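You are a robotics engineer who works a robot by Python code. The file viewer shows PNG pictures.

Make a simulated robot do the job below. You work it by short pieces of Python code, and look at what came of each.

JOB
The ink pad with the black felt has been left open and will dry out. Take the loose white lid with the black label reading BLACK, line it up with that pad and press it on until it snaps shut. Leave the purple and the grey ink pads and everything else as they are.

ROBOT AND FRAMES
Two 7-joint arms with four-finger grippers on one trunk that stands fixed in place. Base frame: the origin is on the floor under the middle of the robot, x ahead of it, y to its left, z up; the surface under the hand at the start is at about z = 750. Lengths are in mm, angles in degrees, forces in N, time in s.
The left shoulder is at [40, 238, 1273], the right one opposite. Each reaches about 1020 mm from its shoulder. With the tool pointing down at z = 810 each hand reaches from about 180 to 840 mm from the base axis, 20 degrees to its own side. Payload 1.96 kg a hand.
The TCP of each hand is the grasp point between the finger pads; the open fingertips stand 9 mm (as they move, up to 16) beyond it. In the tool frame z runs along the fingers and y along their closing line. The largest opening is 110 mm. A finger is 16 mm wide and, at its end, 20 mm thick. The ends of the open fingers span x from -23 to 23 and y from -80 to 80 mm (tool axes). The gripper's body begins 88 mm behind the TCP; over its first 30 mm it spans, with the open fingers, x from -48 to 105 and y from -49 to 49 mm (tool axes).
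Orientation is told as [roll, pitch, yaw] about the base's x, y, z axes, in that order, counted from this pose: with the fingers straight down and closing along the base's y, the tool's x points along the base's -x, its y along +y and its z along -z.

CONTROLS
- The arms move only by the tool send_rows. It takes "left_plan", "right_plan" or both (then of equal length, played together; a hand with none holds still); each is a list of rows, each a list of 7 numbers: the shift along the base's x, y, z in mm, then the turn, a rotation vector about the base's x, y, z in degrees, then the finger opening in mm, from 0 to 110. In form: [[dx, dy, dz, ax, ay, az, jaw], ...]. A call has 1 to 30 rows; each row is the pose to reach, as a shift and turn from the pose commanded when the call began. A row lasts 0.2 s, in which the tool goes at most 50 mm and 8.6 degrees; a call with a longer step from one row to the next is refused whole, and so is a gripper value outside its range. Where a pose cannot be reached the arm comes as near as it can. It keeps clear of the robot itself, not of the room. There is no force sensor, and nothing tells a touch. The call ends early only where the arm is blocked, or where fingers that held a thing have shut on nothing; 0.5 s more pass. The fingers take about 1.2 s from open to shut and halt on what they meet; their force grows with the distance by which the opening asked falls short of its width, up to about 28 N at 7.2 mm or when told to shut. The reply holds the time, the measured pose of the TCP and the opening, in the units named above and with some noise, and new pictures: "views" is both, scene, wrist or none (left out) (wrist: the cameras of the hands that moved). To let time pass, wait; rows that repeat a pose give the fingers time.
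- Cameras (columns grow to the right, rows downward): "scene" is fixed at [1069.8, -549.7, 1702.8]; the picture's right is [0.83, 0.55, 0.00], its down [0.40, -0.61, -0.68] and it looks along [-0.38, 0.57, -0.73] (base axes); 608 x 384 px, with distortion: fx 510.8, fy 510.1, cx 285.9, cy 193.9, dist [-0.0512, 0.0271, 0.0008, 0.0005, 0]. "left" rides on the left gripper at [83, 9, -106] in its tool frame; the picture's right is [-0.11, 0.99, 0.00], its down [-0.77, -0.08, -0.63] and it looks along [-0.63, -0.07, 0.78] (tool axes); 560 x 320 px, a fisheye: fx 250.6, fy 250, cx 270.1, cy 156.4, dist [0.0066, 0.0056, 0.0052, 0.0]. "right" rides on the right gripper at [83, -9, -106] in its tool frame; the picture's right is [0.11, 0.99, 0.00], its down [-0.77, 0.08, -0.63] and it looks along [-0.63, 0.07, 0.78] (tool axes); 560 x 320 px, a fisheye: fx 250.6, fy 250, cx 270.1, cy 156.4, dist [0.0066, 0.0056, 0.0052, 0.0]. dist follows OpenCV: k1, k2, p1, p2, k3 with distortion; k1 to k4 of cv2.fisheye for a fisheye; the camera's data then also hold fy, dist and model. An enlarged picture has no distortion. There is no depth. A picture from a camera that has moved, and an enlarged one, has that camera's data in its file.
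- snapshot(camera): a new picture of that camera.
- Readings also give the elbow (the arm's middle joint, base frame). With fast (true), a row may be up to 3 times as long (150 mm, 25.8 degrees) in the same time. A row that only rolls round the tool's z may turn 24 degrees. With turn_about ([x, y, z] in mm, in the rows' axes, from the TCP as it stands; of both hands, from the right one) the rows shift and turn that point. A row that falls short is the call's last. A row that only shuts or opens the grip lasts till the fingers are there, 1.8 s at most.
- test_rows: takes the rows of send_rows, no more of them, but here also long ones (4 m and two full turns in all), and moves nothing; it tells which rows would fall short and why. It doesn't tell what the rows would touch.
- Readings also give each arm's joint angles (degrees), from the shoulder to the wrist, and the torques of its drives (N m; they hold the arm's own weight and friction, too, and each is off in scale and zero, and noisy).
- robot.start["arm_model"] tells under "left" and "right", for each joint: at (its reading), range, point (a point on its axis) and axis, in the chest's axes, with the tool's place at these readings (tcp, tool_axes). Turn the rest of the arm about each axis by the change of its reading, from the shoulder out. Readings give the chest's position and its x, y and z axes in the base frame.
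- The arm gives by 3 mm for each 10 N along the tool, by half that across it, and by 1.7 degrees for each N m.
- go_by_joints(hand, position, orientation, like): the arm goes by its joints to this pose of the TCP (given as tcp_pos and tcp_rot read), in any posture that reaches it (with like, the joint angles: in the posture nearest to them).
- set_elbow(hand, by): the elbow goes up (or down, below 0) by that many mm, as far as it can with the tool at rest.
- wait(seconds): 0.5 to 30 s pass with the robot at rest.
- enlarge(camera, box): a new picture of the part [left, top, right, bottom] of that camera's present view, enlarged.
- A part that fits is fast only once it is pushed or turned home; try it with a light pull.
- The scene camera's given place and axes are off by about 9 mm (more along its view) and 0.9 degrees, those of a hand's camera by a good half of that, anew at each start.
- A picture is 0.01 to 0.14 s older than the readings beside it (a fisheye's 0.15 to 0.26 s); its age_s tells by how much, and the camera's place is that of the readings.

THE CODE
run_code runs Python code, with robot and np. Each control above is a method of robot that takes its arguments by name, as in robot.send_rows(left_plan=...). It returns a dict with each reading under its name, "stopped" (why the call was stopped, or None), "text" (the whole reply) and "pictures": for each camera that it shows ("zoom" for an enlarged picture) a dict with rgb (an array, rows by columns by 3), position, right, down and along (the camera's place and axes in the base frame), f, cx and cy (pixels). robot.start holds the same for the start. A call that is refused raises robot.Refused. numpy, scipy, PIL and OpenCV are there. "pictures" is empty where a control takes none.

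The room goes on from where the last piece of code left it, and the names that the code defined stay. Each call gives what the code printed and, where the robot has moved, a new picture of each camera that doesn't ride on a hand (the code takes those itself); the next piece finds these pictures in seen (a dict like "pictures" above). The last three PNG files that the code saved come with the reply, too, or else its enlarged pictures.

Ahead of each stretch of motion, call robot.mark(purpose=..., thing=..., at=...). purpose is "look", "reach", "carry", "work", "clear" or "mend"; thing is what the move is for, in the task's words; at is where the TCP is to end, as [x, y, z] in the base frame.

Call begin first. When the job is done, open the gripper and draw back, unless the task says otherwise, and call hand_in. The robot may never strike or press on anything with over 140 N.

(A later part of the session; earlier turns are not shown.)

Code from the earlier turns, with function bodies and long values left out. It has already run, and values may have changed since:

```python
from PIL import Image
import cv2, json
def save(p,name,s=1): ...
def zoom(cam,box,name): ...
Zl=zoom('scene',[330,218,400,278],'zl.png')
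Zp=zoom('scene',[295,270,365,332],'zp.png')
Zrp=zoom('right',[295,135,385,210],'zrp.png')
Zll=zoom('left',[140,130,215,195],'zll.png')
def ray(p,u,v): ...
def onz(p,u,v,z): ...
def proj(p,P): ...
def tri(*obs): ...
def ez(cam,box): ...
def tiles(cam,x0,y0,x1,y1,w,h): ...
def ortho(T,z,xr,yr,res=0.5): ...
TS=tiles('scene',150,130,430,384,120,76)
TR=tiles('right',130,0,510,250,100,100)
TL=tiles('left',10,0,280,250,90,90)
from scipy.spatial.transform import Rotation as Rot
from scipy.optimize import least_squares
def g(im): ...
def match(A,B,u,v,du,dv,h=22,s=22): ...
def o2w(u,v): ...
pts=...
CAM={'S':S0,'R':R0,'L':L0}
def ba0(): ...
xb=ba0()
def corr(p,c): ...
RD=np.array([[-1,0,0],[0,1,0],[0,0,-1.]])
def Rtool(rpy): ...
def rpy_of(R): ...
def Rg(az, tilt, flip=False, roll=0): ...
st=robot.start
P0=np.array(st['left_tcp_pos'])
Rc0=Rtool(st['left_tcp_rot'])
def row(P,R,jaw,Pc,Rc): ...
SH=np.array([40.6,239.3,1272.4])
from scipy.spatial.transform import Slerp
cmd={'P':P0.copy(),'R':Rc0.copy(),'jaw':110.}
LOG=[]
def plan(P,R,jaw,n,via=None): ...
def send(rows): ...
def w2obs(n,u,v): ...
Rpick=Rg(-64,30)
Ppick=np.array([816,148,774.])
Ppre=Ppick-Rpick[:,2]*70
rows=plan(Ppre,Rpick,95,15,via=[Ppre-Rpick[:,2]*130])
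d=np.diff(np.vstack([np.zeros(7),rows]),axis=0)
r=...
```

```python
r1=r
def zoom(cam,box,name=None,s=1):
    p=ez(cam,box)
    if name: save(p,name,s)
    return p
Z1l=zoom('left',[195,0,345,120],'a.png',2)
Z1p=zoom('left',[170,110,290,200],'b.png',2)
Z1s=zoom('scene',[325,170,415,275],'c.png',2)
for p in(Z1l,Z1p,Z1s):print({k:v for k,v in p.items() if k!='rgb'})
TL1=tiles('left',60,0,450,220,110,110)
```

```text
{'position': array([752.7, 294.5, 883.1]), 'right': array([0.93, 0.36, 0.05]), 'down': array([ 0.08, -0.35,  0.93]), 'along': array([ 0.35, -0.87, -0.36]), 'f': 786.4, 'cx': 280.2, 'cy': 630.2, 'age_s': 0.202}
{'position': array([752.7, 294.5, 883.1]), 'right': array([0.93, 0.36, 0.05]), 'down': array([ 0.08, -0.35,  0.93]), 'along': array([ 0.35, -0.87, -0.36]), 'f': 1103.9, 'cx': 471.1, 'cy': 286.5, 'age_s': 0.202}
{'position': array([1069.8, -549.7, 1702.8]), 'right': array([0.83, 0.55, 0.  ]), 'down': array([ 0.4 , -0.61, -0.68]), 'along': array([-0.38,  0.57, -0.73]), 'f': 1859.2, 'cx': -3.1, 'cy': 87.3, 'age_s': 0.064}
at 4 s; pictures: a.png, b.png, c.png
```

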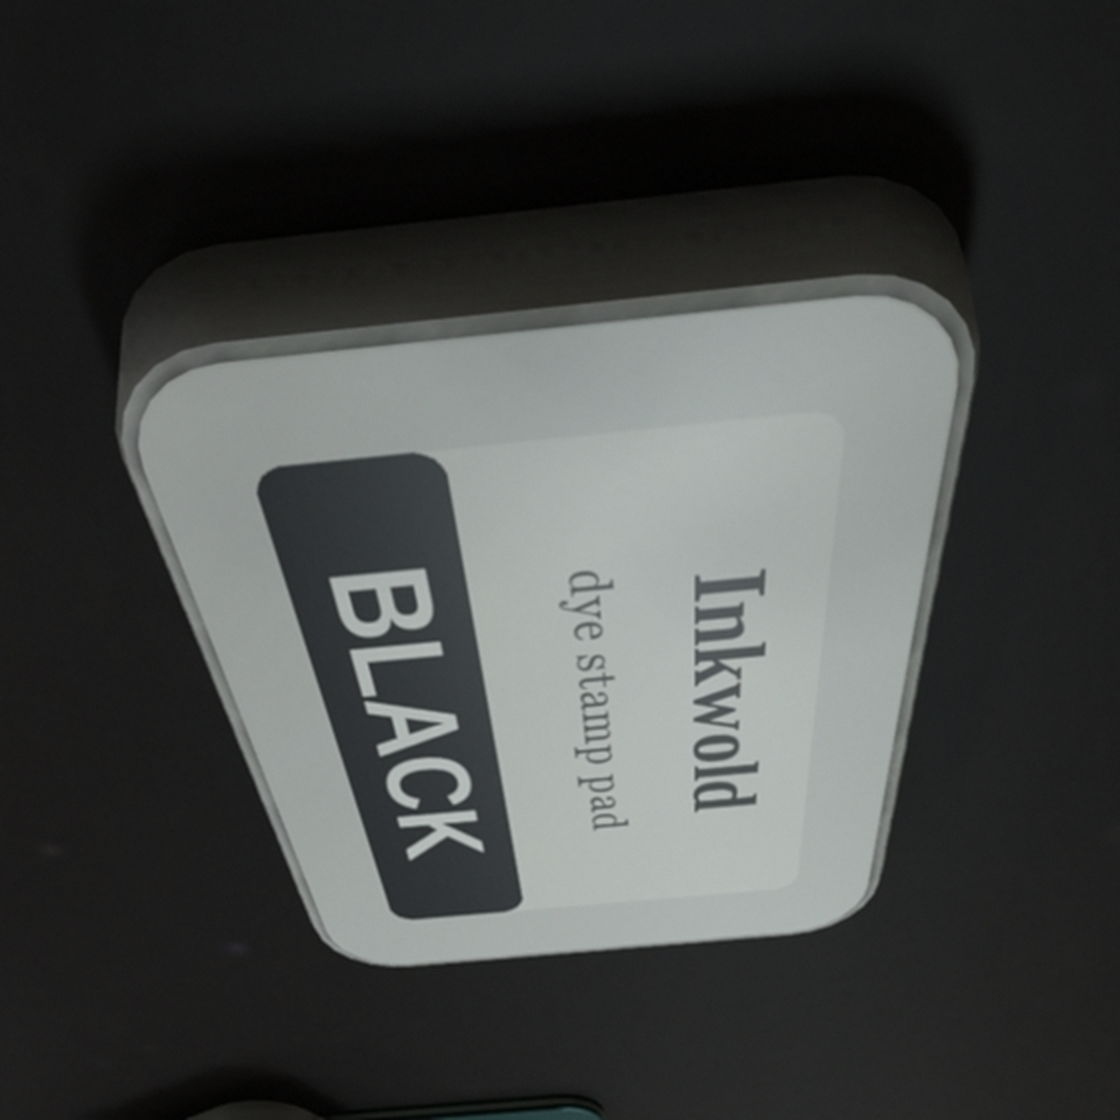

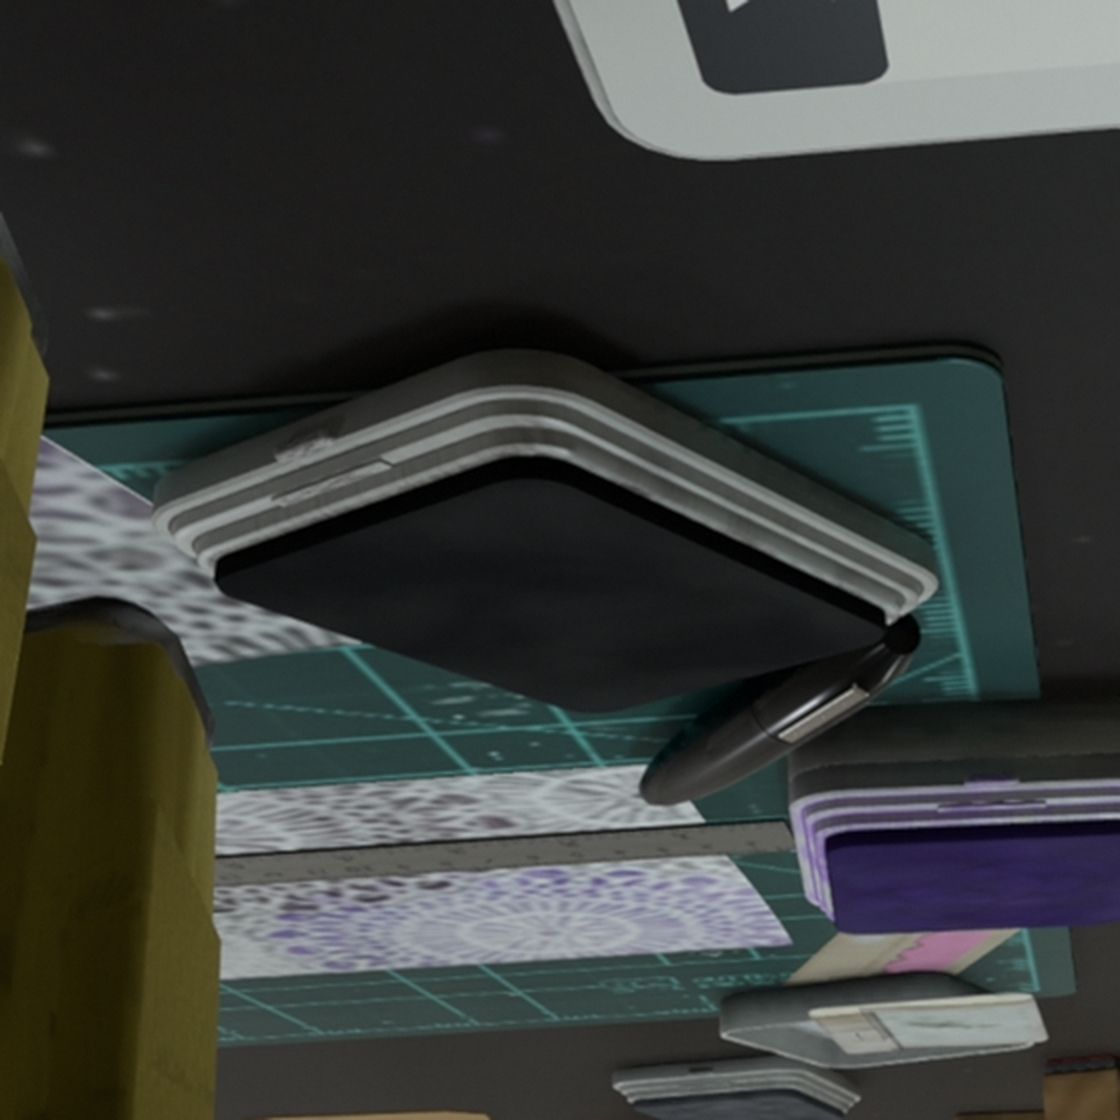

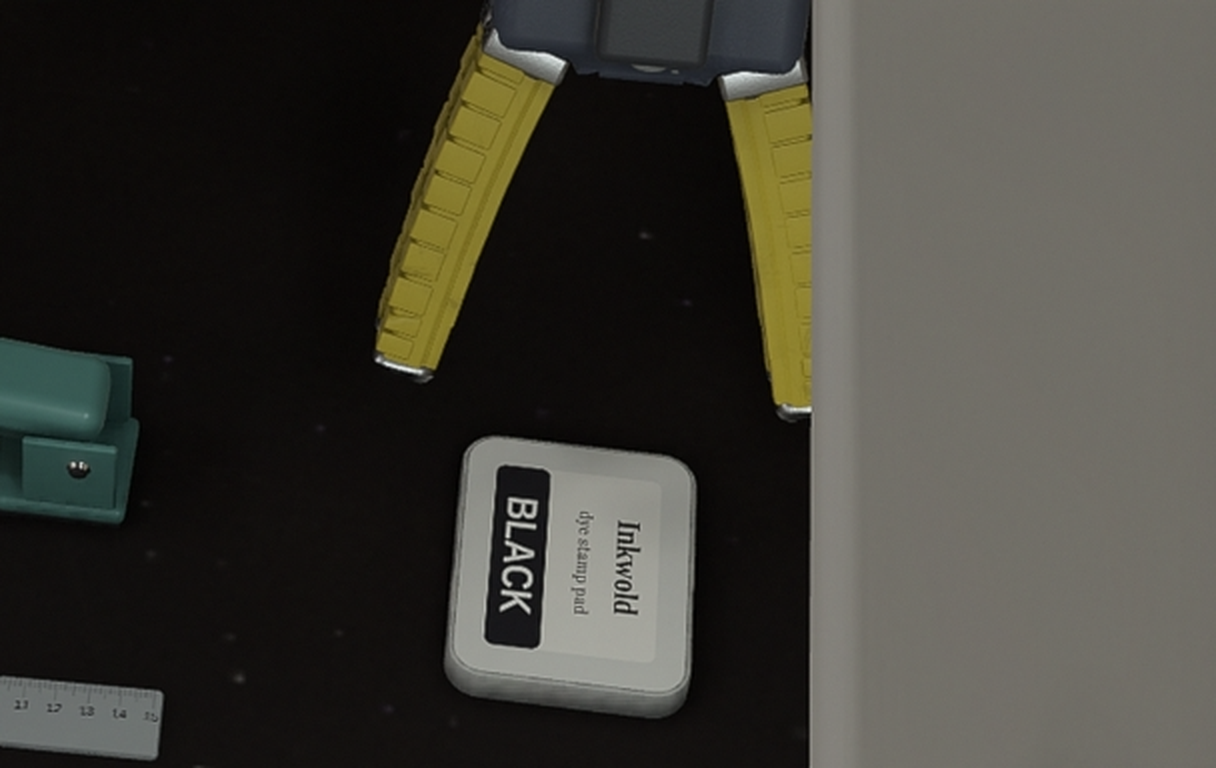

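```python
V={}
def addview(n,T,cam,r=None):
    p=T[0]; V[n]={'T':T,'cam':cam,'o':np.array(p['position']),'A':np.stack([p['right'],p['down'],p['along']],1),
      'tcp':None if r is None else np.array(r[cam+'_tcp_pos']),'Rt':None if r is None else Rtool(r[cam+'_tcp_rot']),'e':np.zeros(6)}
addview('S',TS+[Zl,Zp],'scene');addview('R',TR+[Zrp],'right',robot.start);addview('L0',TL+[Zll],'left',robot.start);addview('L1',TL1+[Z1l,Z1p],'left',r1)
HE={}
for i,(n,c) in enumerate((('S','scene'),('R','right'),('L0','left'))):
    A=V[n]['A'];HE[c]=np.concatenate([A.T@xb[6*i:6*i+3],A.T@xb[6*i+3:6*i+6]])
HE['left']*=0.5
rv=lambda a:Rot.from_rotvec(np.radians(a)).as_matrix()
def campose(n,he=None,e=None):
    v=V[n];he=HE[v['cam']] if he is None else he;e=v['e'] if e is None else e
    o=v['o']+v['A']@he[:3];A=v['A']@rv(he[3:])
    if v['tcp'] is not None:
        E=rv(e[3:]);o=v['tcp']+e[:3]+E@(o-v['tcp']);A=E@A
    return o,A
def cp(n,p):
    o,A=campose(n);q=dict(p);q.update(position=o,right=A[:,0],down=A[:,1],along=A[:,2]);return q
def patch(n,X,h,res=0.25):
    T=[cp(n,p) for p in V[n]['T']]
    T=[p for p in T if np.all(proj(p,X)[0]>-60) and np.all(proj(p,X)[0]<np.array(p['rgb'].shape[1::-1])+60) and (X-p['position'])@p['along']>0]
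    if not T: return None
    return ortho(T,X[2],(X[0]-h-res/2,X[0]+h),(X[1]-h-res/2,X[1]+h),res)
ZP={'paper':xb[18],'mat':xb[19],'table':xb[20],'lid':xb[21]}
XR2=(640,940);YR2=(-100,280)
for n in('S','L1'):
    im=ortho([cp(n,p) for p in V[n]['T']],750,XR2,YR2,0.33)
    Image.fromarray((255*(im/255.)**0.55).astype(np.uint8)).save(n+'o.png')
```

```text
at 4 s; pictures: So.png, L1o.png
```

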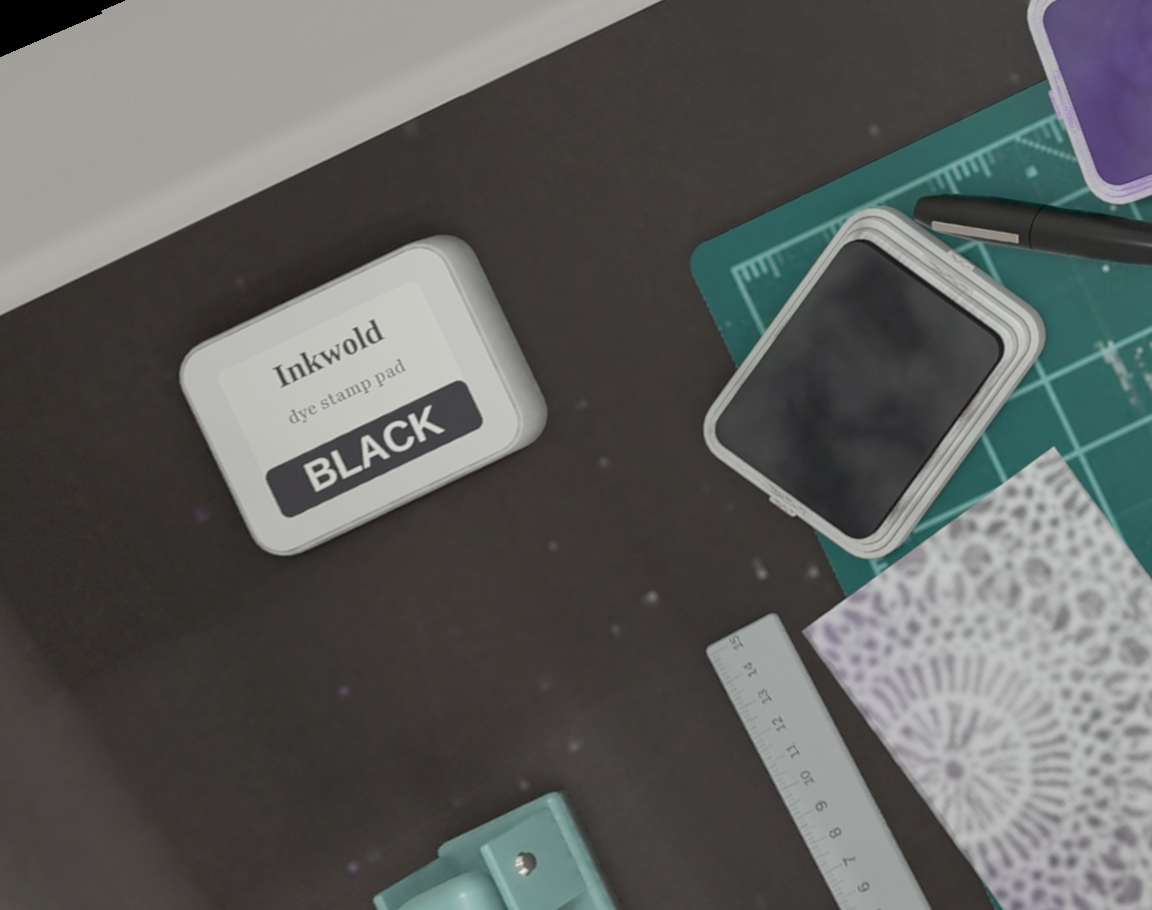

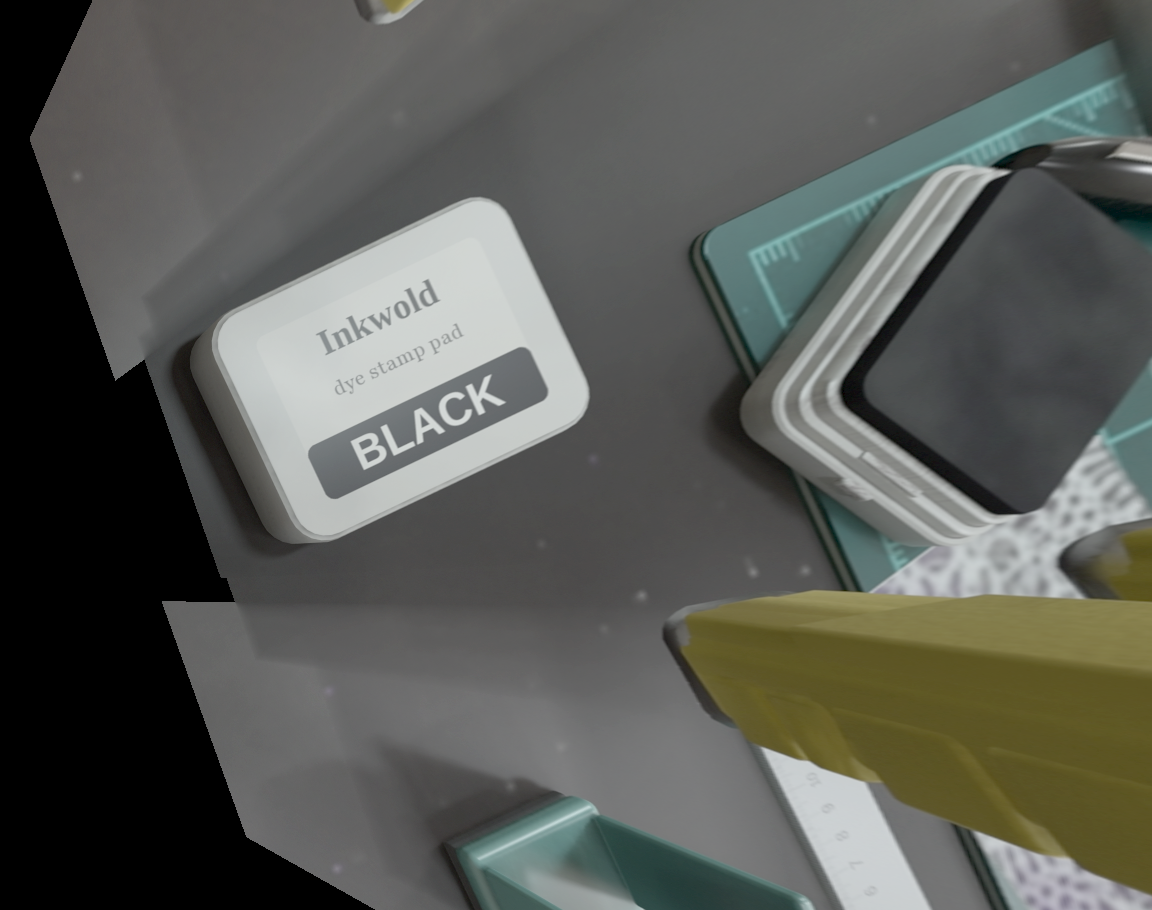

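```python
def slide(n,X,z):
    o,_=campose(n);d=X-o;return o+d*(z-o[2])/d[2]
PT=[]
for k,L in pts.items():
    if k=='lid':continue
    for u,v in L:
        d=V['S']['A'].T@(o2w(u,v)-V['S']['o']);o,A=campose('S');PT.append([k,slide('S',o+A@d,ZP[k])])
w2=lambda u,v:np.array([940-0.33*v,280-0.33*u,750.])
for uv in[(874,130),(603,462),(553,546),(651,597),(344,691),(574,745),(353,867),(759,568),(812,572),(616,630)]:PT.append(['table',w2(*uv)])
for uv in[(322,472),(372,448),(425,425),(292,370),(362,337),(285,490),(465,400),(345,392)]:PT.append(['lid',slide('S',w2(*uv),ZP['lid'])])
def track(n,k,X,s=8,ref='S'):
    h=5 if k=='table' else 9
    a=patch(ref,X,h);b=patch(n,X,h+s)
    if a is None or b is None:return None
    ga=cv2.GaussianBlur(g(a),(0,0),1.5);gb=cv2.GaussianBlur(g(b),(0,0),1.5)
    c=cv2.matchTemplate(gb,ga,cv2.TM_CCOEFF_NORMED);j,i=np.unravel_index(c.argmax(),c.shape);m=c.shape[0]-1
    if min(i,j)==0 or max(i,j)==m or c.max()<0.87:return None
    sx=(c[j,i-1]-c[j,i+1])/(2*(c[j,i-1]-2*c[j,i]+c[j,i+1])); sy=(c[j-1,i]-c[j+1,i])/(2*(c[j-1,i]-2*c[j,i]+c[j+1,i]))
    return X-np.array([(j+sy-m/2)*.25,(i+sx-m/2)*.25,0])
def dcam(n,X):
    o,A=campose(n);d=A.T@(X-o);return d/np.linalg.norm(d)
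def gather(s=8,skip=()):
    OB=[]
    for k,X in PT:
        X=slide('S',X,ZP[k]);ob={'S':dcam('S',X)}
        for n in V:
            if V[n]['cam']=='scene' or (n,k) in skip:continue
            Y=track(n,k,X,s)
            if Y is not None:ob[n]=dcam(n,Y)
        OB.append(ob)
    return OB
def ba(OB,extra=None,nx=0,xx0=None):
    cams=list(HE);vs=[n for n in V if V[n]['tcp'] is not None];kinds=list(ZP)
    a=6*len(cams);b=a+6*len(vs);c=b+len(kinds);d=c+2*len(PT)
    x0=np.concatenate([HE[k] for k in cams]+[V[n]['e'] for n in vs]+[[ZP[k] for k in kinds]]+[p[1][:2] for p in PT]+([xx0] if nx else []))
    lab=[]
    def res(x):
        r=[];lab.clear()
        for i,k in enumerate(cams):
            sp,sa=(np.array([5,5,9]),0.55) if k=='scene' else (np.array([3,3,4]),0.33)
            r+=[x[6*i:6*i+3]/sp,x[6*i+3:6*i+6]/sa]
        for i in range(len(vs)): r+=[x[a+6*i:a+6*i+3]/0.6,x[a+6*i+3:a+6*i+6]/0.12]
        CP={n:campose(n,x[6*cams.index(V[n]['cam']):][:6],x[a+6*vs.index(n):][:6] if n in vs else np.zeros(6)) for n in V}
        for n in V:
            J=[j for j,ob in enumerate(OB) if n in ob]
            if not J: continue
            X=np.array([[x[c+2*j],x[c+2*j+1],x[b+kinds.index(PT[j][0])]] for j in J]);o,A=CP[n]
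            q=(X-o)@A;D=np.array([OB[j][n] for j in J])
            e=np.cross(q,D);r.append(e.ravel()/0.15);lab.append((n,J,np.linalg.norm(e,axis=1)))
        if extra:r.append(extra(CP,x[d:]))
        return np.concatenate(r)
    s=least_squares(res,x0,loss='soft_l1',f_scale=3);x=s.x;res(x);sd=np.sqrt(np.diag(np.linalg.pinv(s.jac.T@s.jac)))
    for i,k in enumerate(cams):HE[k]=x[6*i:6*i+6];print(k,HE[k],sd[6*i:6*i+6])
    for i,n in enumerate(vs):V[n]['e']=x[a+6*i:a+6*i+6];print(n,V[n]['e'])
    for i,k in enumerate(kinds):ZP[k]=x[b+i]
    print({k:round(float(v),2) for k,v in ZP.items()},sd[b:c])
    for j,p in enumerate(PT):p[1]=np.array([x[c+2*j],x[c+2*j+1],ZP[p[0]]])
    for n,J,e in lab:
        print(n,len(J),'med',round(np.median(e),2),'bad',[(J[i],round(e[i],1)) for i in np.where(e>0.6)[0]])
        for i in np.where(e>0.6)[0]:
            if n!='S':OB[J[i]].pop(n)
    return x[d:]
OB=gather();ba(OB);OB=gather(3);ba(OB);ba(OB)
```

```text
scene [ 3.54 -2.   10.24  0.33 -0.56 -0.32] [2.63 2.04 4.14 0.05 0.12 0.13]
right [ 0.48  1.45 -5.79  0.27  0.24  0.4 ] [1.56 1.92 1.65 0.12 0.15 0.16]
left [-1.27  0.23 14.51 -0.04 -0.1  -0.46] [1.36 1.85 1.69 0.09 0.15 0.12]
R [-0.03  0.01  0.13  0.05  0.05 -0.02]
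L0 [0.09 0.08 0.01 0.02 0.06 0.08]
L1 [-0.07 -0.16 -0.13 -0.07  0.01 -0.07]
{'paper': 754.67, 'mat': 754.33, 'table': 751.24, 'lid': 762.74} [2.29 2.3  2.3  2.29]
S 45 med 0.06 bad [(25, np.float64(2.7))]
R 27 med 0.05 bad []
L0 27 med 0.06 bad []
L1 24 med 0.11 bad [(25, np.float64(1.5))]
scene [ 3.62 -2.49  5.99  0.28 -0.57 -0.31] [2.63 2.04 4.09 0.05 0.12 0.13]
right [-0.65  0.9  -6.37  0.25  0.22  0.41] [1.55 1.91 1.65 0.12 0.15 0.16]
left [-0.71  0.27 13.58  0.03 -0.06 -0.45] [1.35 1.85 1.68 0.09 0.15 0.12]
R [-0.05 -0.04  0.12  0.05  0.05 -0.02]
L0 [ 0.12  0.12  0.04  0.02 -0.01  0.06]
L1 [-0.1  -0.15 -0.17  0.    0.04 -0.05]
{'paper': 753.57, 'mat': 753.16, 'table': 750.14, 'lid': 761.68} [2.29 2.29 2.3  2.29]
S 45 med 0.03 bad []
R 27 med 0.05 bad []
L0 27 med 0.05 bad []
L1 22 med 0.03 bad []
scene [ 3.62 -2.49  5.99  0.28 -0.57 -0.31] [2.63 2.04 4.09 0.05 0.12 0.13]
right [-0.65  0.9  -6.37  0.25  0.22  0.41] [1.55 1.91 1.65 0.12 0.15 0.16]
left [-0.71  0.27 13.58  0.03 -0.06 -0.45] [1.35 1.85 1.68 0.09 0.15 0.12]
R [-0.05 -0.04  0.12  0.05  0.05 -0.02]
L0 [ 0.12  0.12  0.04  0.02 -0.01  0.06]
L1 [-0.1  -0.15 -0.17  0.    0.04 -0.05]
{'paper': 753.57, 'mat': 753.16, 'table': 750.14, 'lid': 761.68} [2.29 2.29 2.3  2.29]
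S 45 med 0.03 bad []
R 27 med 0.05 bad []
L0 27 med 0.05 bad []
L1 22 med 0.03 bad []
at 4 s; pictures: none, as the robot has not moved
```

```python
F1a=ez('left',[115,100,205,190]);F1b=ez('left',[350,80,440,170])
Image.fromarray(np.hstack([F1a['rgb'],F1b['rgb']])).save('a.png')
F1s=zoom('scene',[330,195,405,235],'b.png',2)
```

```text
at 4 s; pictures: a.png, b.png
```

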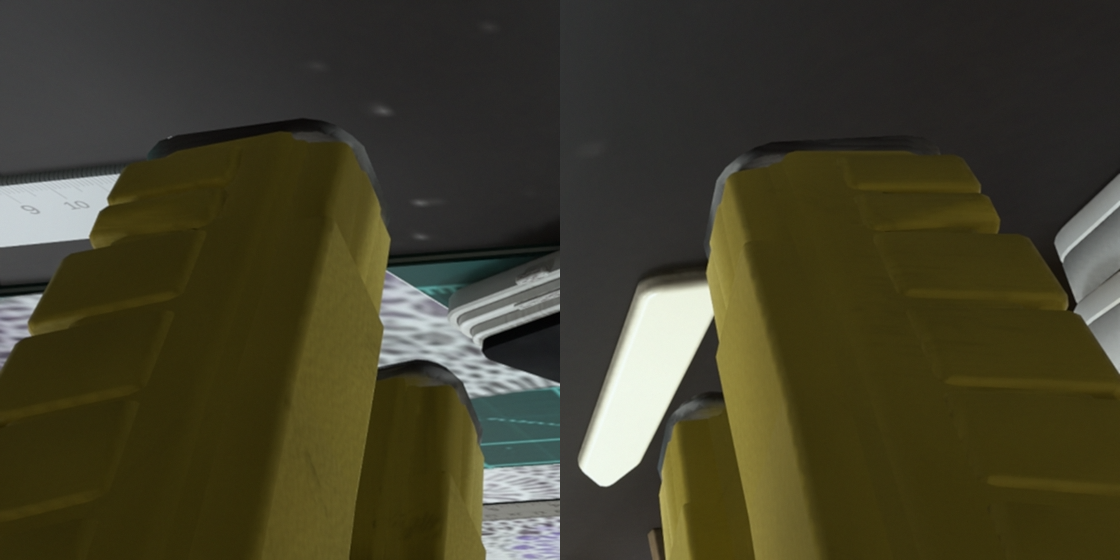

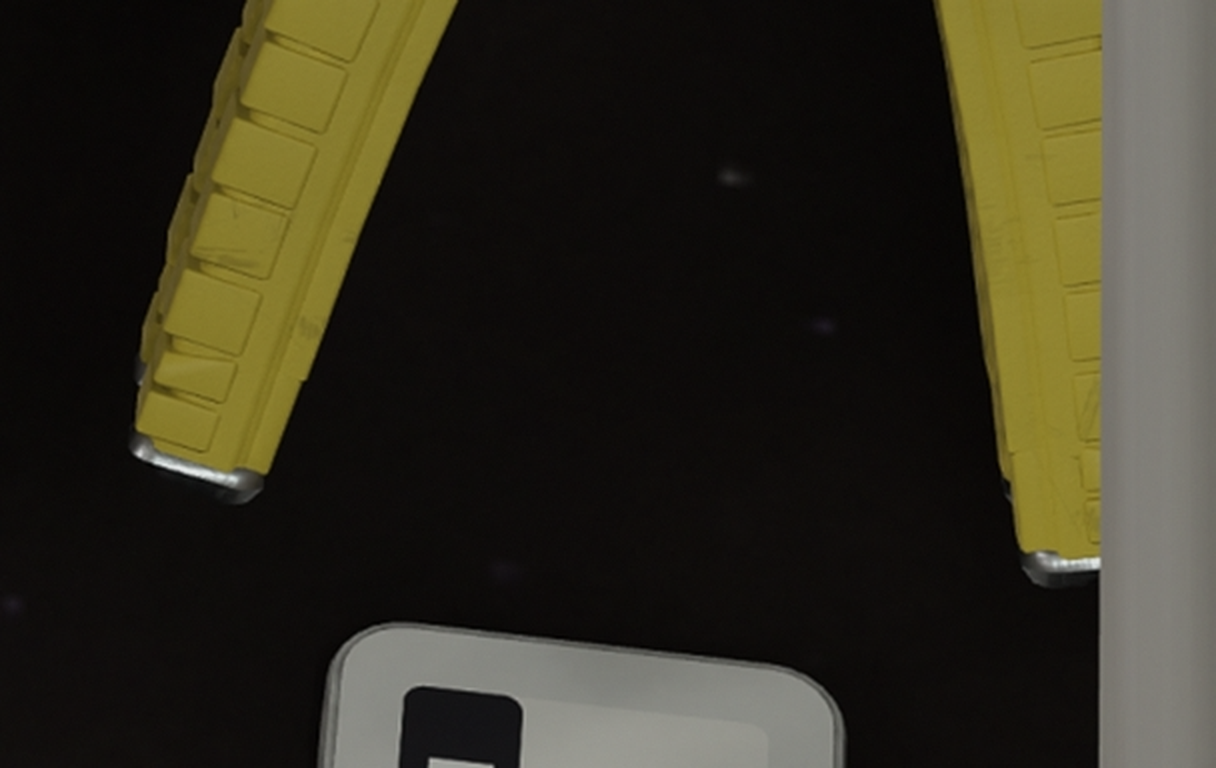

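```python
def toolpose(n):
    v=V[n];return v['tcp']+v['e'][:3],rv(v['e'][3:])@v['Rt']
def ontoolx(n,cn,p,u,v,x):
    P,R=toolpose(n);o,d=ray(cp(cn,p),u,v);o=R.T@(o-P);d=R.T@d;return o+d*(x-o[0])/d[0]
print('wrist, x=23: rib corners',ontoolx('L1','L1',F1a,229,182,23),ontoolx('L1','L1',F1b,853-560,189,23),ontoolx('L1','L1',F1a,183,296,23),ontoolx('L1','L1',F1b,897-560,295,23))
print('scene x=-23 rib corners',ontoolx('L1','S',F1s,207/2-.25,452/2-.25,-23),ontoolx('L1','S',F1s,241/2-.25,354/2-.25,-23),ontoolx('L1','S',F1s,1082/2-.25,441/2-.25,-23))
print('wrist tip',ontoolx('L1','L1',F1a,305,119,22),ontoolx('L1','L1',F1a,170,135,22),ontoolx('L1','L1',F1b,775-560,142,22),ontoolx('L1','L1',F1b,915-560,136,22))
print('wrist inner yellow end',ontoolx('L1','L1',F1a,347,143,21),ontoolx('L1','L1',F1a,390,238,9),ontoolx('L1','L1',F1b,729-560,176,21),ontoolx('L1','L1',F1b,707-560,268,9))
print('scene tip',ontoolx('L1','S',F1s,241/2,503/2,-20),ontoolx('L1','S',F1s,1045/2,586/2,-20),'yellow',ontoolx('L1','S',F1s,269/2,474/2,-21),ontoolx('L1','S',F1s,1021/2,550/2,-21),'step',ontoolx('L1','S',F1s,306/2,380/2,-21))
def rrect(L,W,r,n=12,m=5):
    P=[];N=[]
    cs=[(L/2-r,W/2-r),(-L/2+r,W/2-r),(-L/2+r,-W/2+r),(L/2-r,-W/2+r)]
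    for i,c in enumerate(cs):
        for a in np.linspace(0,90,m+2)[1:-1]+90*i:
            d=np.array([np.cos(np.radians(a)),np.sin(np.radians(a))]);P.append(c+r*d);N.append(d)
        a=np.radians(90*(i+1));d=np.array([np.cos(a),np.sin(a)])
        for t in np.linspace(0,1,n):P.append(np.array(c)*(1-t)+np.array(cs[(i+1)%4])*t+r*d);N.append(d)
    return np.array(P),np.array(N)
def oview(n,T,c,az,z,hl=60,hw=50,res=0.2,R=None):
    # picture in the thing's frame: columns along its long axis, rows toward its -y
    a=np.arange(-hl,hl+res/2,res);b=np.arange(hw,-hw-res/2,-res);A,B=np.meshgrid(a,b)
    R=rv([0,0,az]) if R is None else R;P=np.stack([A,B,0*A],-1).reshape(-1,3)@R.T+[c[0],c[1],z]
    p=cp(n,T);uv=proj(p,P).reshape(A.shape+(2,)).astype(np.float32)
    return cv2.remap(p['rgb'],uv[...,0],uv[...,1],cv2.INTER_CUBIC)
def grid(im,hl=60,hw=50,res=.2,L=95,W=75):
    im=im.copy()
    for s in(-1,1):
        im[::4,int(round((hl+s*L/2)/res))]=(255,0,0);im[int(round((hw+s*W/2)/res)),::4]=(255,0,0)
    return im
A=np.array([onz(cp('S',Zl),*uv,ZP['lid']) for uv in [(212,72),(415,93),(409,302),(196,278)]]);cl=A.mean(0)
A=np.array([onz(cp('S',Zp),*uv,ZP['mat']+7) for uv in [(152,105),(345,48),(460,274),(255,340)]]);cpad=A.mean(0);print(cl,cpad)
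Image.fromarray(np.hstack([grid(oview('S',Zl,cl,-64,ZP['lid'])),grid(oview('L1',Z1l,cl,-64,ZP['lid']))])).save('a.png')
Image.fromarray(np.hstack([grid(oview(n,p,cpad,-36.5,ZP['mat']+7)) for n,p in(('S',Zp),('R',Zrp),('L1',Z1p))])).save('b.png')
```

```text
wrist, x=23: rib corners [ 23.   -58.31  -1.69] [23.   61.21 -0.58] [ 23.   -54.28 -19.23] [ 23.    56.74 -18.47]
scene x=-23 rib corners [-23.   -58.45   1.87] [-23.   -55.23 -12.64] [-23.    57.99 -12.39]
wrist tip [ 22.   -56.82  11.46] [ 22.   -70.25  10.6 ] [22.   59.58 12.45] [22.   72.47 11.01]
wrist inner yellow end [ 21.   -51.55   7.63] [  9.   -52.21   9.25] [21.   53.66  7.95] [ 9.   54.69 10.69]
scene tip [-20.   -53.     9.81] [-20.    56.13   9.82] yellow [-21.   -49.65   4.87] [-21.    52.19   4.69] step [-21.   -46.    -9.15]
[813.34 155.49 761.68] [817.89 -13.1  760.16]
at 4 s; pictures: a.png, b.png
```

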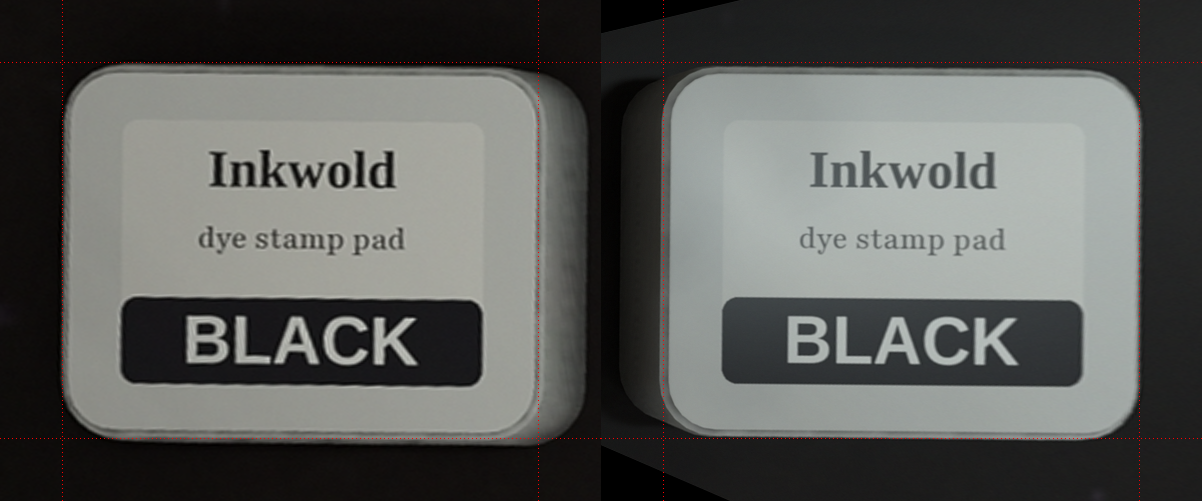

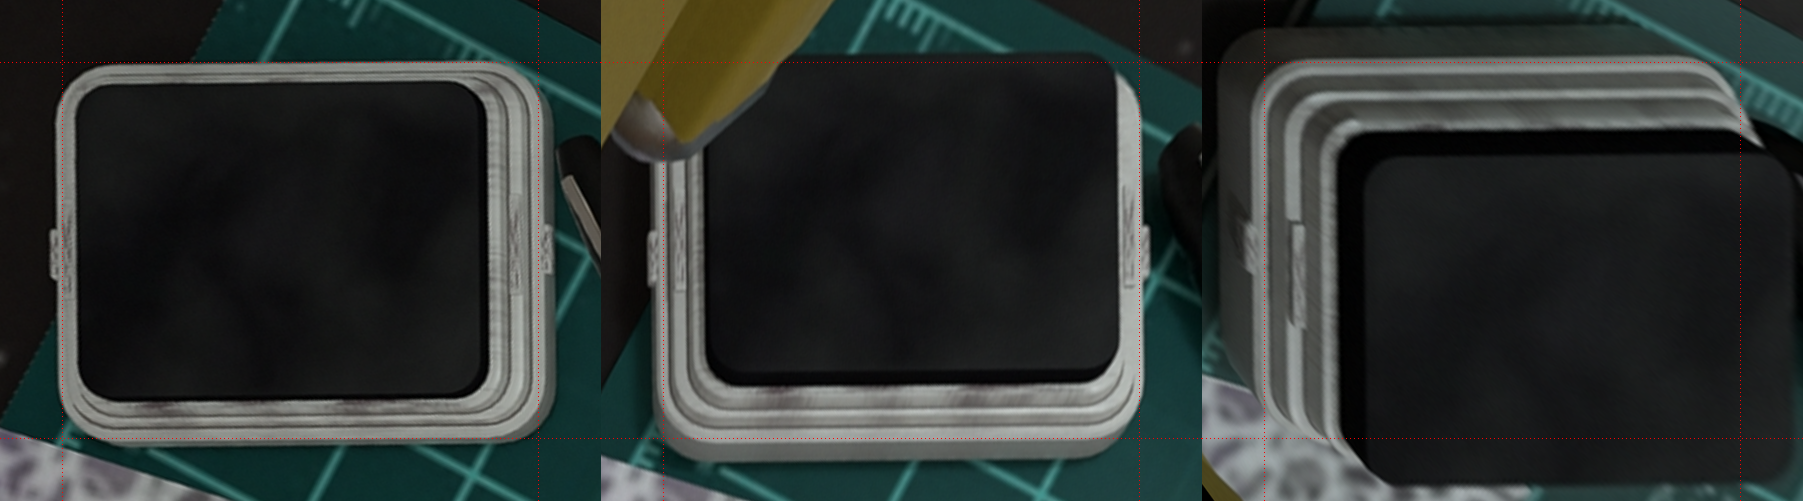

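```python
def dpix(p,u,v):
    d=np.array([(u-p['cx'])/p['f'],(v-p['cy'])/p['f'],1]);return d/np.linalg.norm(d)
h2=lambda u,v:(u/2-.25,v/2-.25)
FO=[(0,'L1',(1,-1),dpix(F1a,347,143)),(0,'L1',(1,1),dpix(F1b,169,176)),(0,'S',(-1,-1),dpix(F1s,*h2(269,474))),(0,'S',(-1,1),dpix(F1s,*h2(1021,550))),
    (1,'L1',(1,-1),dpix(F1a,229,182)),(1,'L1',(1,1),dpix(F1b,293,189)),(1,'S',(-1,-1),dpix(F1s,*h2(221,410))),
    (2,'L1',(1,-1),dpix(F1a,183,296)),(2,'L1',(1,1),dpix(F1b,337,295)),(2,'S',(-1,-1),dpix(F1s,*h2(262,294))),(2,'S',(-1,1),dpix(F1s,*h2(1065,293)))]
def extra(CP,x):
    r=[[(x[0]-21)/1,(x[3]-22.7)/.4,(x[6]-22.7)/.4]];P,R=toolpose('L1')
    for i,n,sg,d in FO:
        X=P+R@(x[3*i:3*i+3]*[sg[0],sg[1],1]);o,A=CP[n];r.append(np.cross(A.T@(X-o),d)/0.4)
    return np.concatenate(r)
xf=ba(OB,extra,9,[21,51,6,23,59,-2,23,55,-20]);xf=ba(OB,extra,9,xf);print(xf)
def lidpose():
    A=np.array([onz(cp('S',Zl),*uv,ZP['lid']) for uv in [(212,72),(415,93),(409,302),(196,278)]]);return A.mean(0)+rv([0,0,-64])@[0.1,-0.5,0]
cl=lidpose();print(cl)
Image.fromarray(np.hstack([grid(oview('S',Zl,cl,-64.5,ZP['lid']),L=96,W=74),grid(oview('L1',Z1l,cl,-64.5,ZP['lid']),L=96,W=74)])).save('a.png')
hv=lambda az:np.array([np.cos(np.radians(az)),np.sin(np.radians(az)),0])
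Rpick=Rg(-64.5,30);Ppick=cl+hv(-64.5)*10;Ppick[2]=ZP['table']+24.5
print(Ppick,np.linalg.norm(Ppick-227.8*Rpick[:,2]-SH),robot.test_rows(left_plan=plan(Ppick-[0,0,2],Rpick,86,7))['text'])
```

```text
scene [-0.38 -2.44  9.52  0.3  -0.38 -0.04] [1.84 1.78 2.7  0.05 0.09 0.09]
right [ 0.7   0.17 -7.17  0.26  0.03  0.64] [1.46 1.29 1.32 0.12 0.14 0.14]
left [-1.25  1.69 15.07  0.02 -0.3  -0.27] [0.65 1.03 1.3  0.09 0.12 0.11]
R [-0.09  0.01  0.11  0.04  0.04 -0.06]
L0 [ 0.02 -0.04 -0.01  0.08 -0.01  0.02]
L1 [ 0.06 -0.19 -0.01 -0.02  0.11 -0.08]
{'paper': 754.91, 'mat': 754.51, 'table': 751.49, 'lid': 762.95} [1.59 1.59 1.6  1.59]
S 45 med 0.03 bad []
R 27 med 0.05 bad []
L0 27 med 0.04 bad []
L1 22 med 0.03 bad []
scene [-0.31 -2.6   9.32  0.3  -0.38 -0.03] [1.84 1.78 2.7  0.05 0.09 0.09]
right [ 0.75  0.4  -7.33  0.26  0.03  0.64] [1.46 1.29 1.33 0.12 0.14 0.14]
left [-1.14  1.93 14.96  0.02 -0.3  -0.27] [0.65 1.03 1.31 0.09 0.12 0.11]
R [-0.08  0.01  0.12  0.04  0.04 -0.06]
L0 [ 0.02 -0.07  0.01  0.08 -0.01  0.02]
L1 [ 0.1  -0.19 -0.02 -0.02  0.11 -0.08]
{'paper': 755.18, 'mat': 754.77, 'table': 751.75, 'lid': 763.21} [1.6 1.6 1.6 1.6]
S 45 med 0.03 bad []
R 27 med 0.05 bad []
L0 27 med 0.04 bad []
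L1 22 med 0.03 bad []
[ 20.44  51.02   5.15  22.56  57.99  -4.02  22.85  53.43 -22.26]
[812.61 153.31 763.21]
[816.91 144.29 776.25] 786.3294104821994 every row is in reach
at 4 s; pictures: scene, a.png
```

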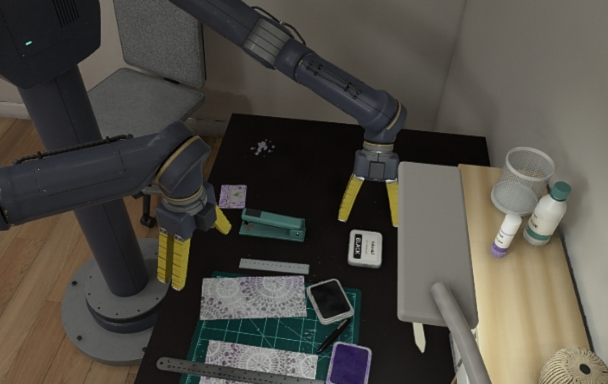

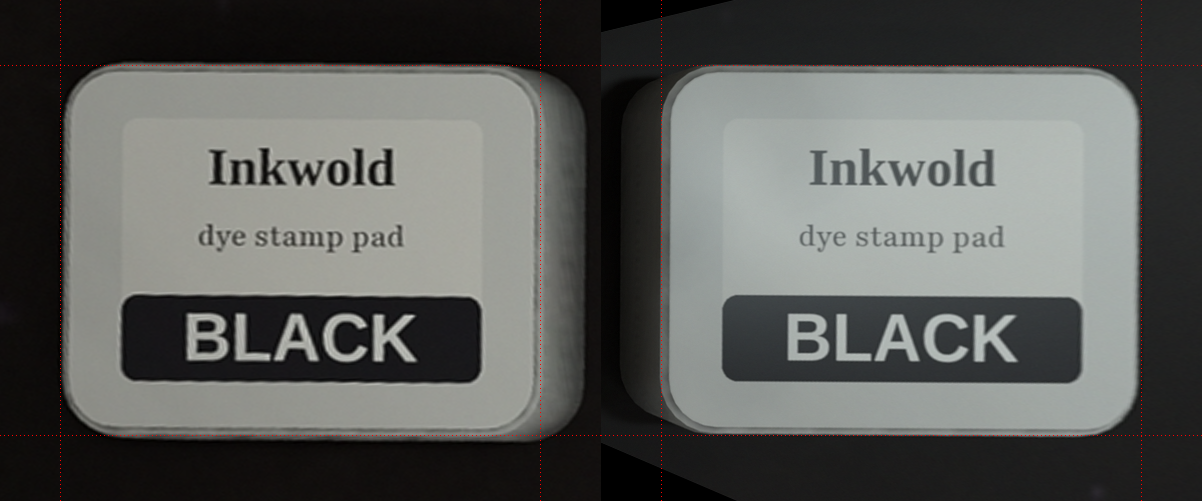

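```python
Rpick=Rg(-64.8,30);Ppick=cl+hv(-64.8)*10;Ppick[2]=776.5
robot.mark(purpose='reach',thing='white lid labelled BLACK',at=[float(v) for v in Ppick])
r2=send(plan(Ppick,Rpick,84,7))
L2=robot.snapshot(camera='left')['pictures']['left']
Z2=ez('left',[130,30,420,230]);Image.fromarray(Z2['rgb'][::-1,::-1]).resize((1120,1120),Image.LANCZOS).save('a.png')
Z2s=zoom('scene',[330,212,400,278],'b.png',2)
TL2=tiles('left',100,20,440,240,120,120)
```

```text
stopped None t 5.2 
cmd [816.87 144.26 776.5 ] [ -0.  -30.  -64.8] 
got [816.0, 145.7, 776.0] [-0.2, -30.1, -64.4] gap 84.6 
q [61.7, 5.9, -41.0, 17.9, 89.0, -72.8, -49.1] 
tau [34.89, 0.49, 3.16, 8.23, 0.72, 0.32, 0.03]
at 5 s; pictures: scene, a.png, b.png
```

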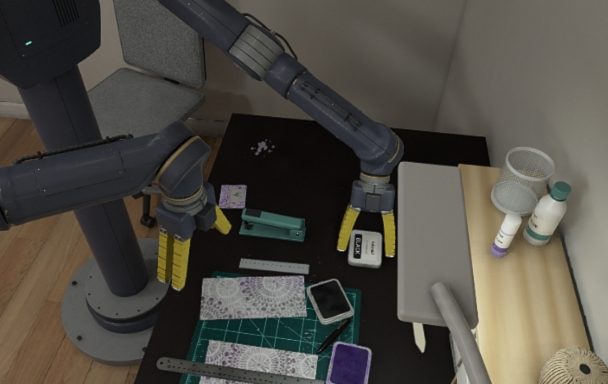

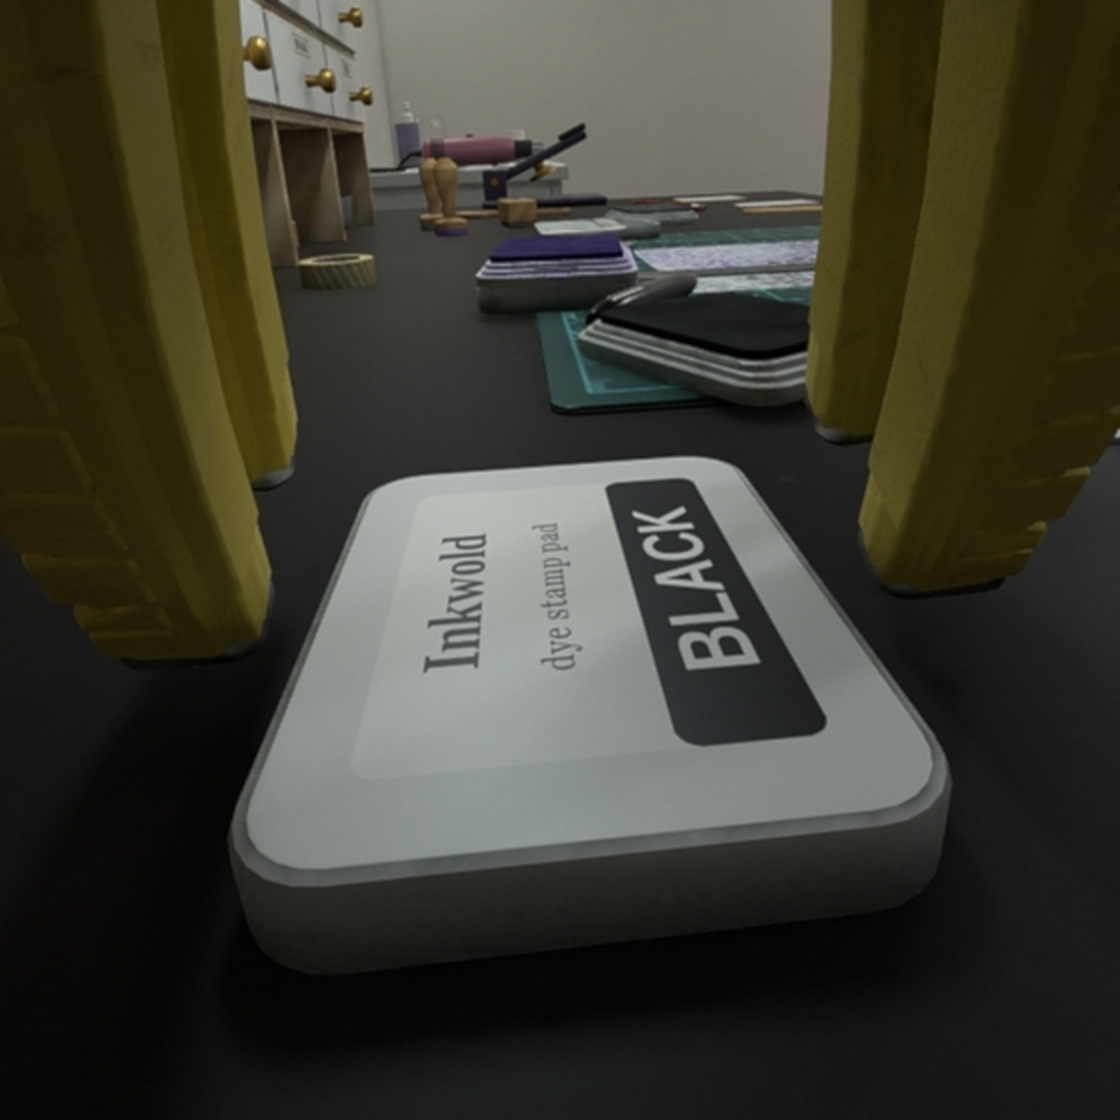

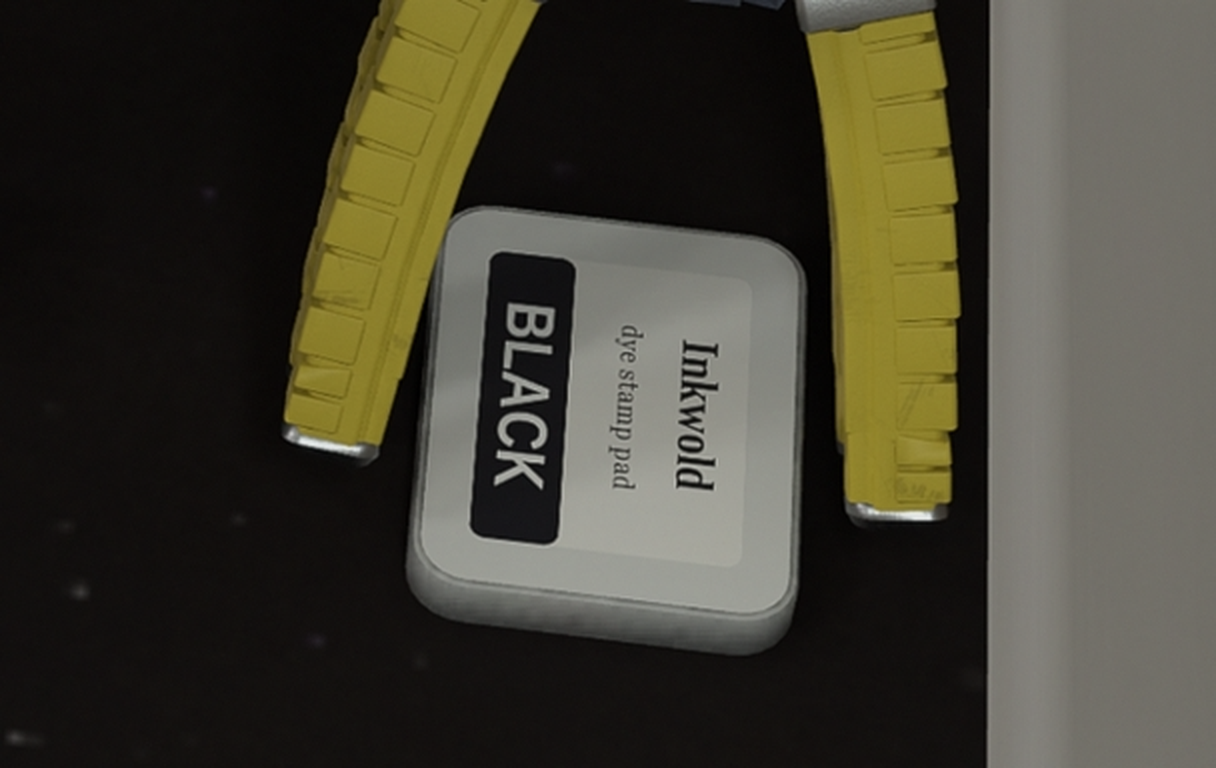

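```python
addview('L2',TL2,'left',r2)
OB=gather(4);xf=ba(OB,extra,9,xf);xf=ba(OB,extra,9,xf)
P,R=toolpose('L2');cl=lidpose();print('tcp',P,'lid',cl,'in lid frame',rv([0,0,64.8])@(P-cl))
f2=lambda u,v:(559-(u/2-.25),559-(v/2-.25))
for uv in[(225,667),(135,669),(895,596),(985,594)]:
    t=ontoolx('L2','L2',Z2,*f2(*uv),22);print(t,(P+R@t)[2]-ZP['table'])
for uv in[(358,466),(867,527)]:
    t=ontoolx('L2','S',Z2s,*h2(*uv),-20);print(t,(P+R@(t*[-1,1,1]))[2]-ZP['table'])
```

```text
scene [-1.38 -2.17  8.32  0.28 -0.34 -0.  ] [1.77 1.69 2.35 0.05 0.08 0.09]
right [ 0.08 -0.52 -7.05  0.26  0.01  0.7 ] [1.34 1.23 1.21 0.12 0.14 0.14]
left [-1.01  2.09 15.42  0.05 -0.33 -0.25] [0.51 1.   1.19 0.09 0.12 0.1 ]
R [-0.1  -0.02  0.09  0.04  0.04 -0.06]
L0 [-0.18 -0.12 -0.12  0.1  -0.02 -0.  ]
L1 [ 0.01  0.05 -0.65 -0.01  0.11 -0.08]
L2 [ 0.17 -0.32  0.91  0.    0.02  0.01]
{'paper': 754.12, 'mat': 753.73, 'table': 750.71, 'lid': 762.18} [1.47 1.47 1.48 1.47]
S 45 med 0.03 bad []
R 27 med 0.05 bad []
L0 27 med 0.05 bad []
L1 22 med 0.03 bad []
L2 6 med 0.04 bad []
scene [-0.94 -1.85  8.04  0.28 -0.36 -0.03] [1.76 1.69 2.34 0.05 0.08 0.09]
right [-0.14 -0.83 -6.73  0.26  0.03  0.67] [1.34 1.23 1.21 0.12 0.14 0.14]
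left [-1.04  1.45 15.42  0.05 -0.3  -0.27] [0.5  1.   1.19 0.09 0.12 0.1 ]
R [-0.11 -0.03  0.08  0.04  0.04 -0.05]
L0 [-0.11 -0.02 -0.14  0.09 -0.02  0.  ]
L1 [-0.06  0.07 -0.67 -0.01  0.11 -0.07]
L2 [ 0.12 -0.31  0.86  0.    0.02  0.01]
{'paper': 753.43, 'mat': 753.04, 'table': 750.02, 'lid': 761.5} [1.47 1.47 1.48 1.47]
S 45 med 0.03 bad []
R 27 med 0.05 bad []
L0 27 med 0.05 bad []
L1 22 med 0.03 bad []
L2 6 med 0.04 bad []
tcp [816.12 145.39 776.86] lid [812.82 153.05 761.5 ] in lid frame [ 8.34 -0.27 15.36]
[22.   49.92 11.25] 5.913230164026572
[22.   61.3   9.17] 7.674035487768151
[ 22.   -47.53   9.14] 8.06838391208214
[ 22.   -62.45  11.38] 6.183414366758711
[-20.   -48.99  14.17] 4.720887613113746
[-20.    48.84  14.53] 4.079752527757478
at 5 s; pictures: none, as the robot has not moved
```

```python
d=hv(-64.8)*1.2+[0,0,-3.2]
robot.mark(purpose='reach',thing='white lid labelled BLACK',at=[float(v) for v in cmd['P']+d])
r3=send([[*map(float,d*0.6),0,0,0,84],[*map(float,d),0,0,0,80],[*map(float,d),0,0,0,62]])
def look(sbox,lbox=[130,30,420,230]):
    Z=ez('left',lbox);Image.fromarray((255*(Z['rgb'][::-1,::-1]/255.)**0.7).astype(np.uint8)).resize((1120,1120),Image.LANCZOS).save('a.png')
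    return Z,zoom('scene',sbox,'b.png',2)
Z3,Z3s=look([330,212,400,278])
```

```text
stopped None t 6.5 
cmd [817.38 143.18 773.3 ] [ -0.  -30.  -64.8] 
got [818.2, 144.4, 774.7] [0.0, -30.2, -64.9] gap 73.2 
q [63.7, 3.9, -40.3, 11.2, 89.4, -71.2, -54.2] 
tau [33.72, -0.37, 2.6, 7.71, 0.74, 0.32, -0.03]
at 7 s; pictures: scene, a.png, b.png
```

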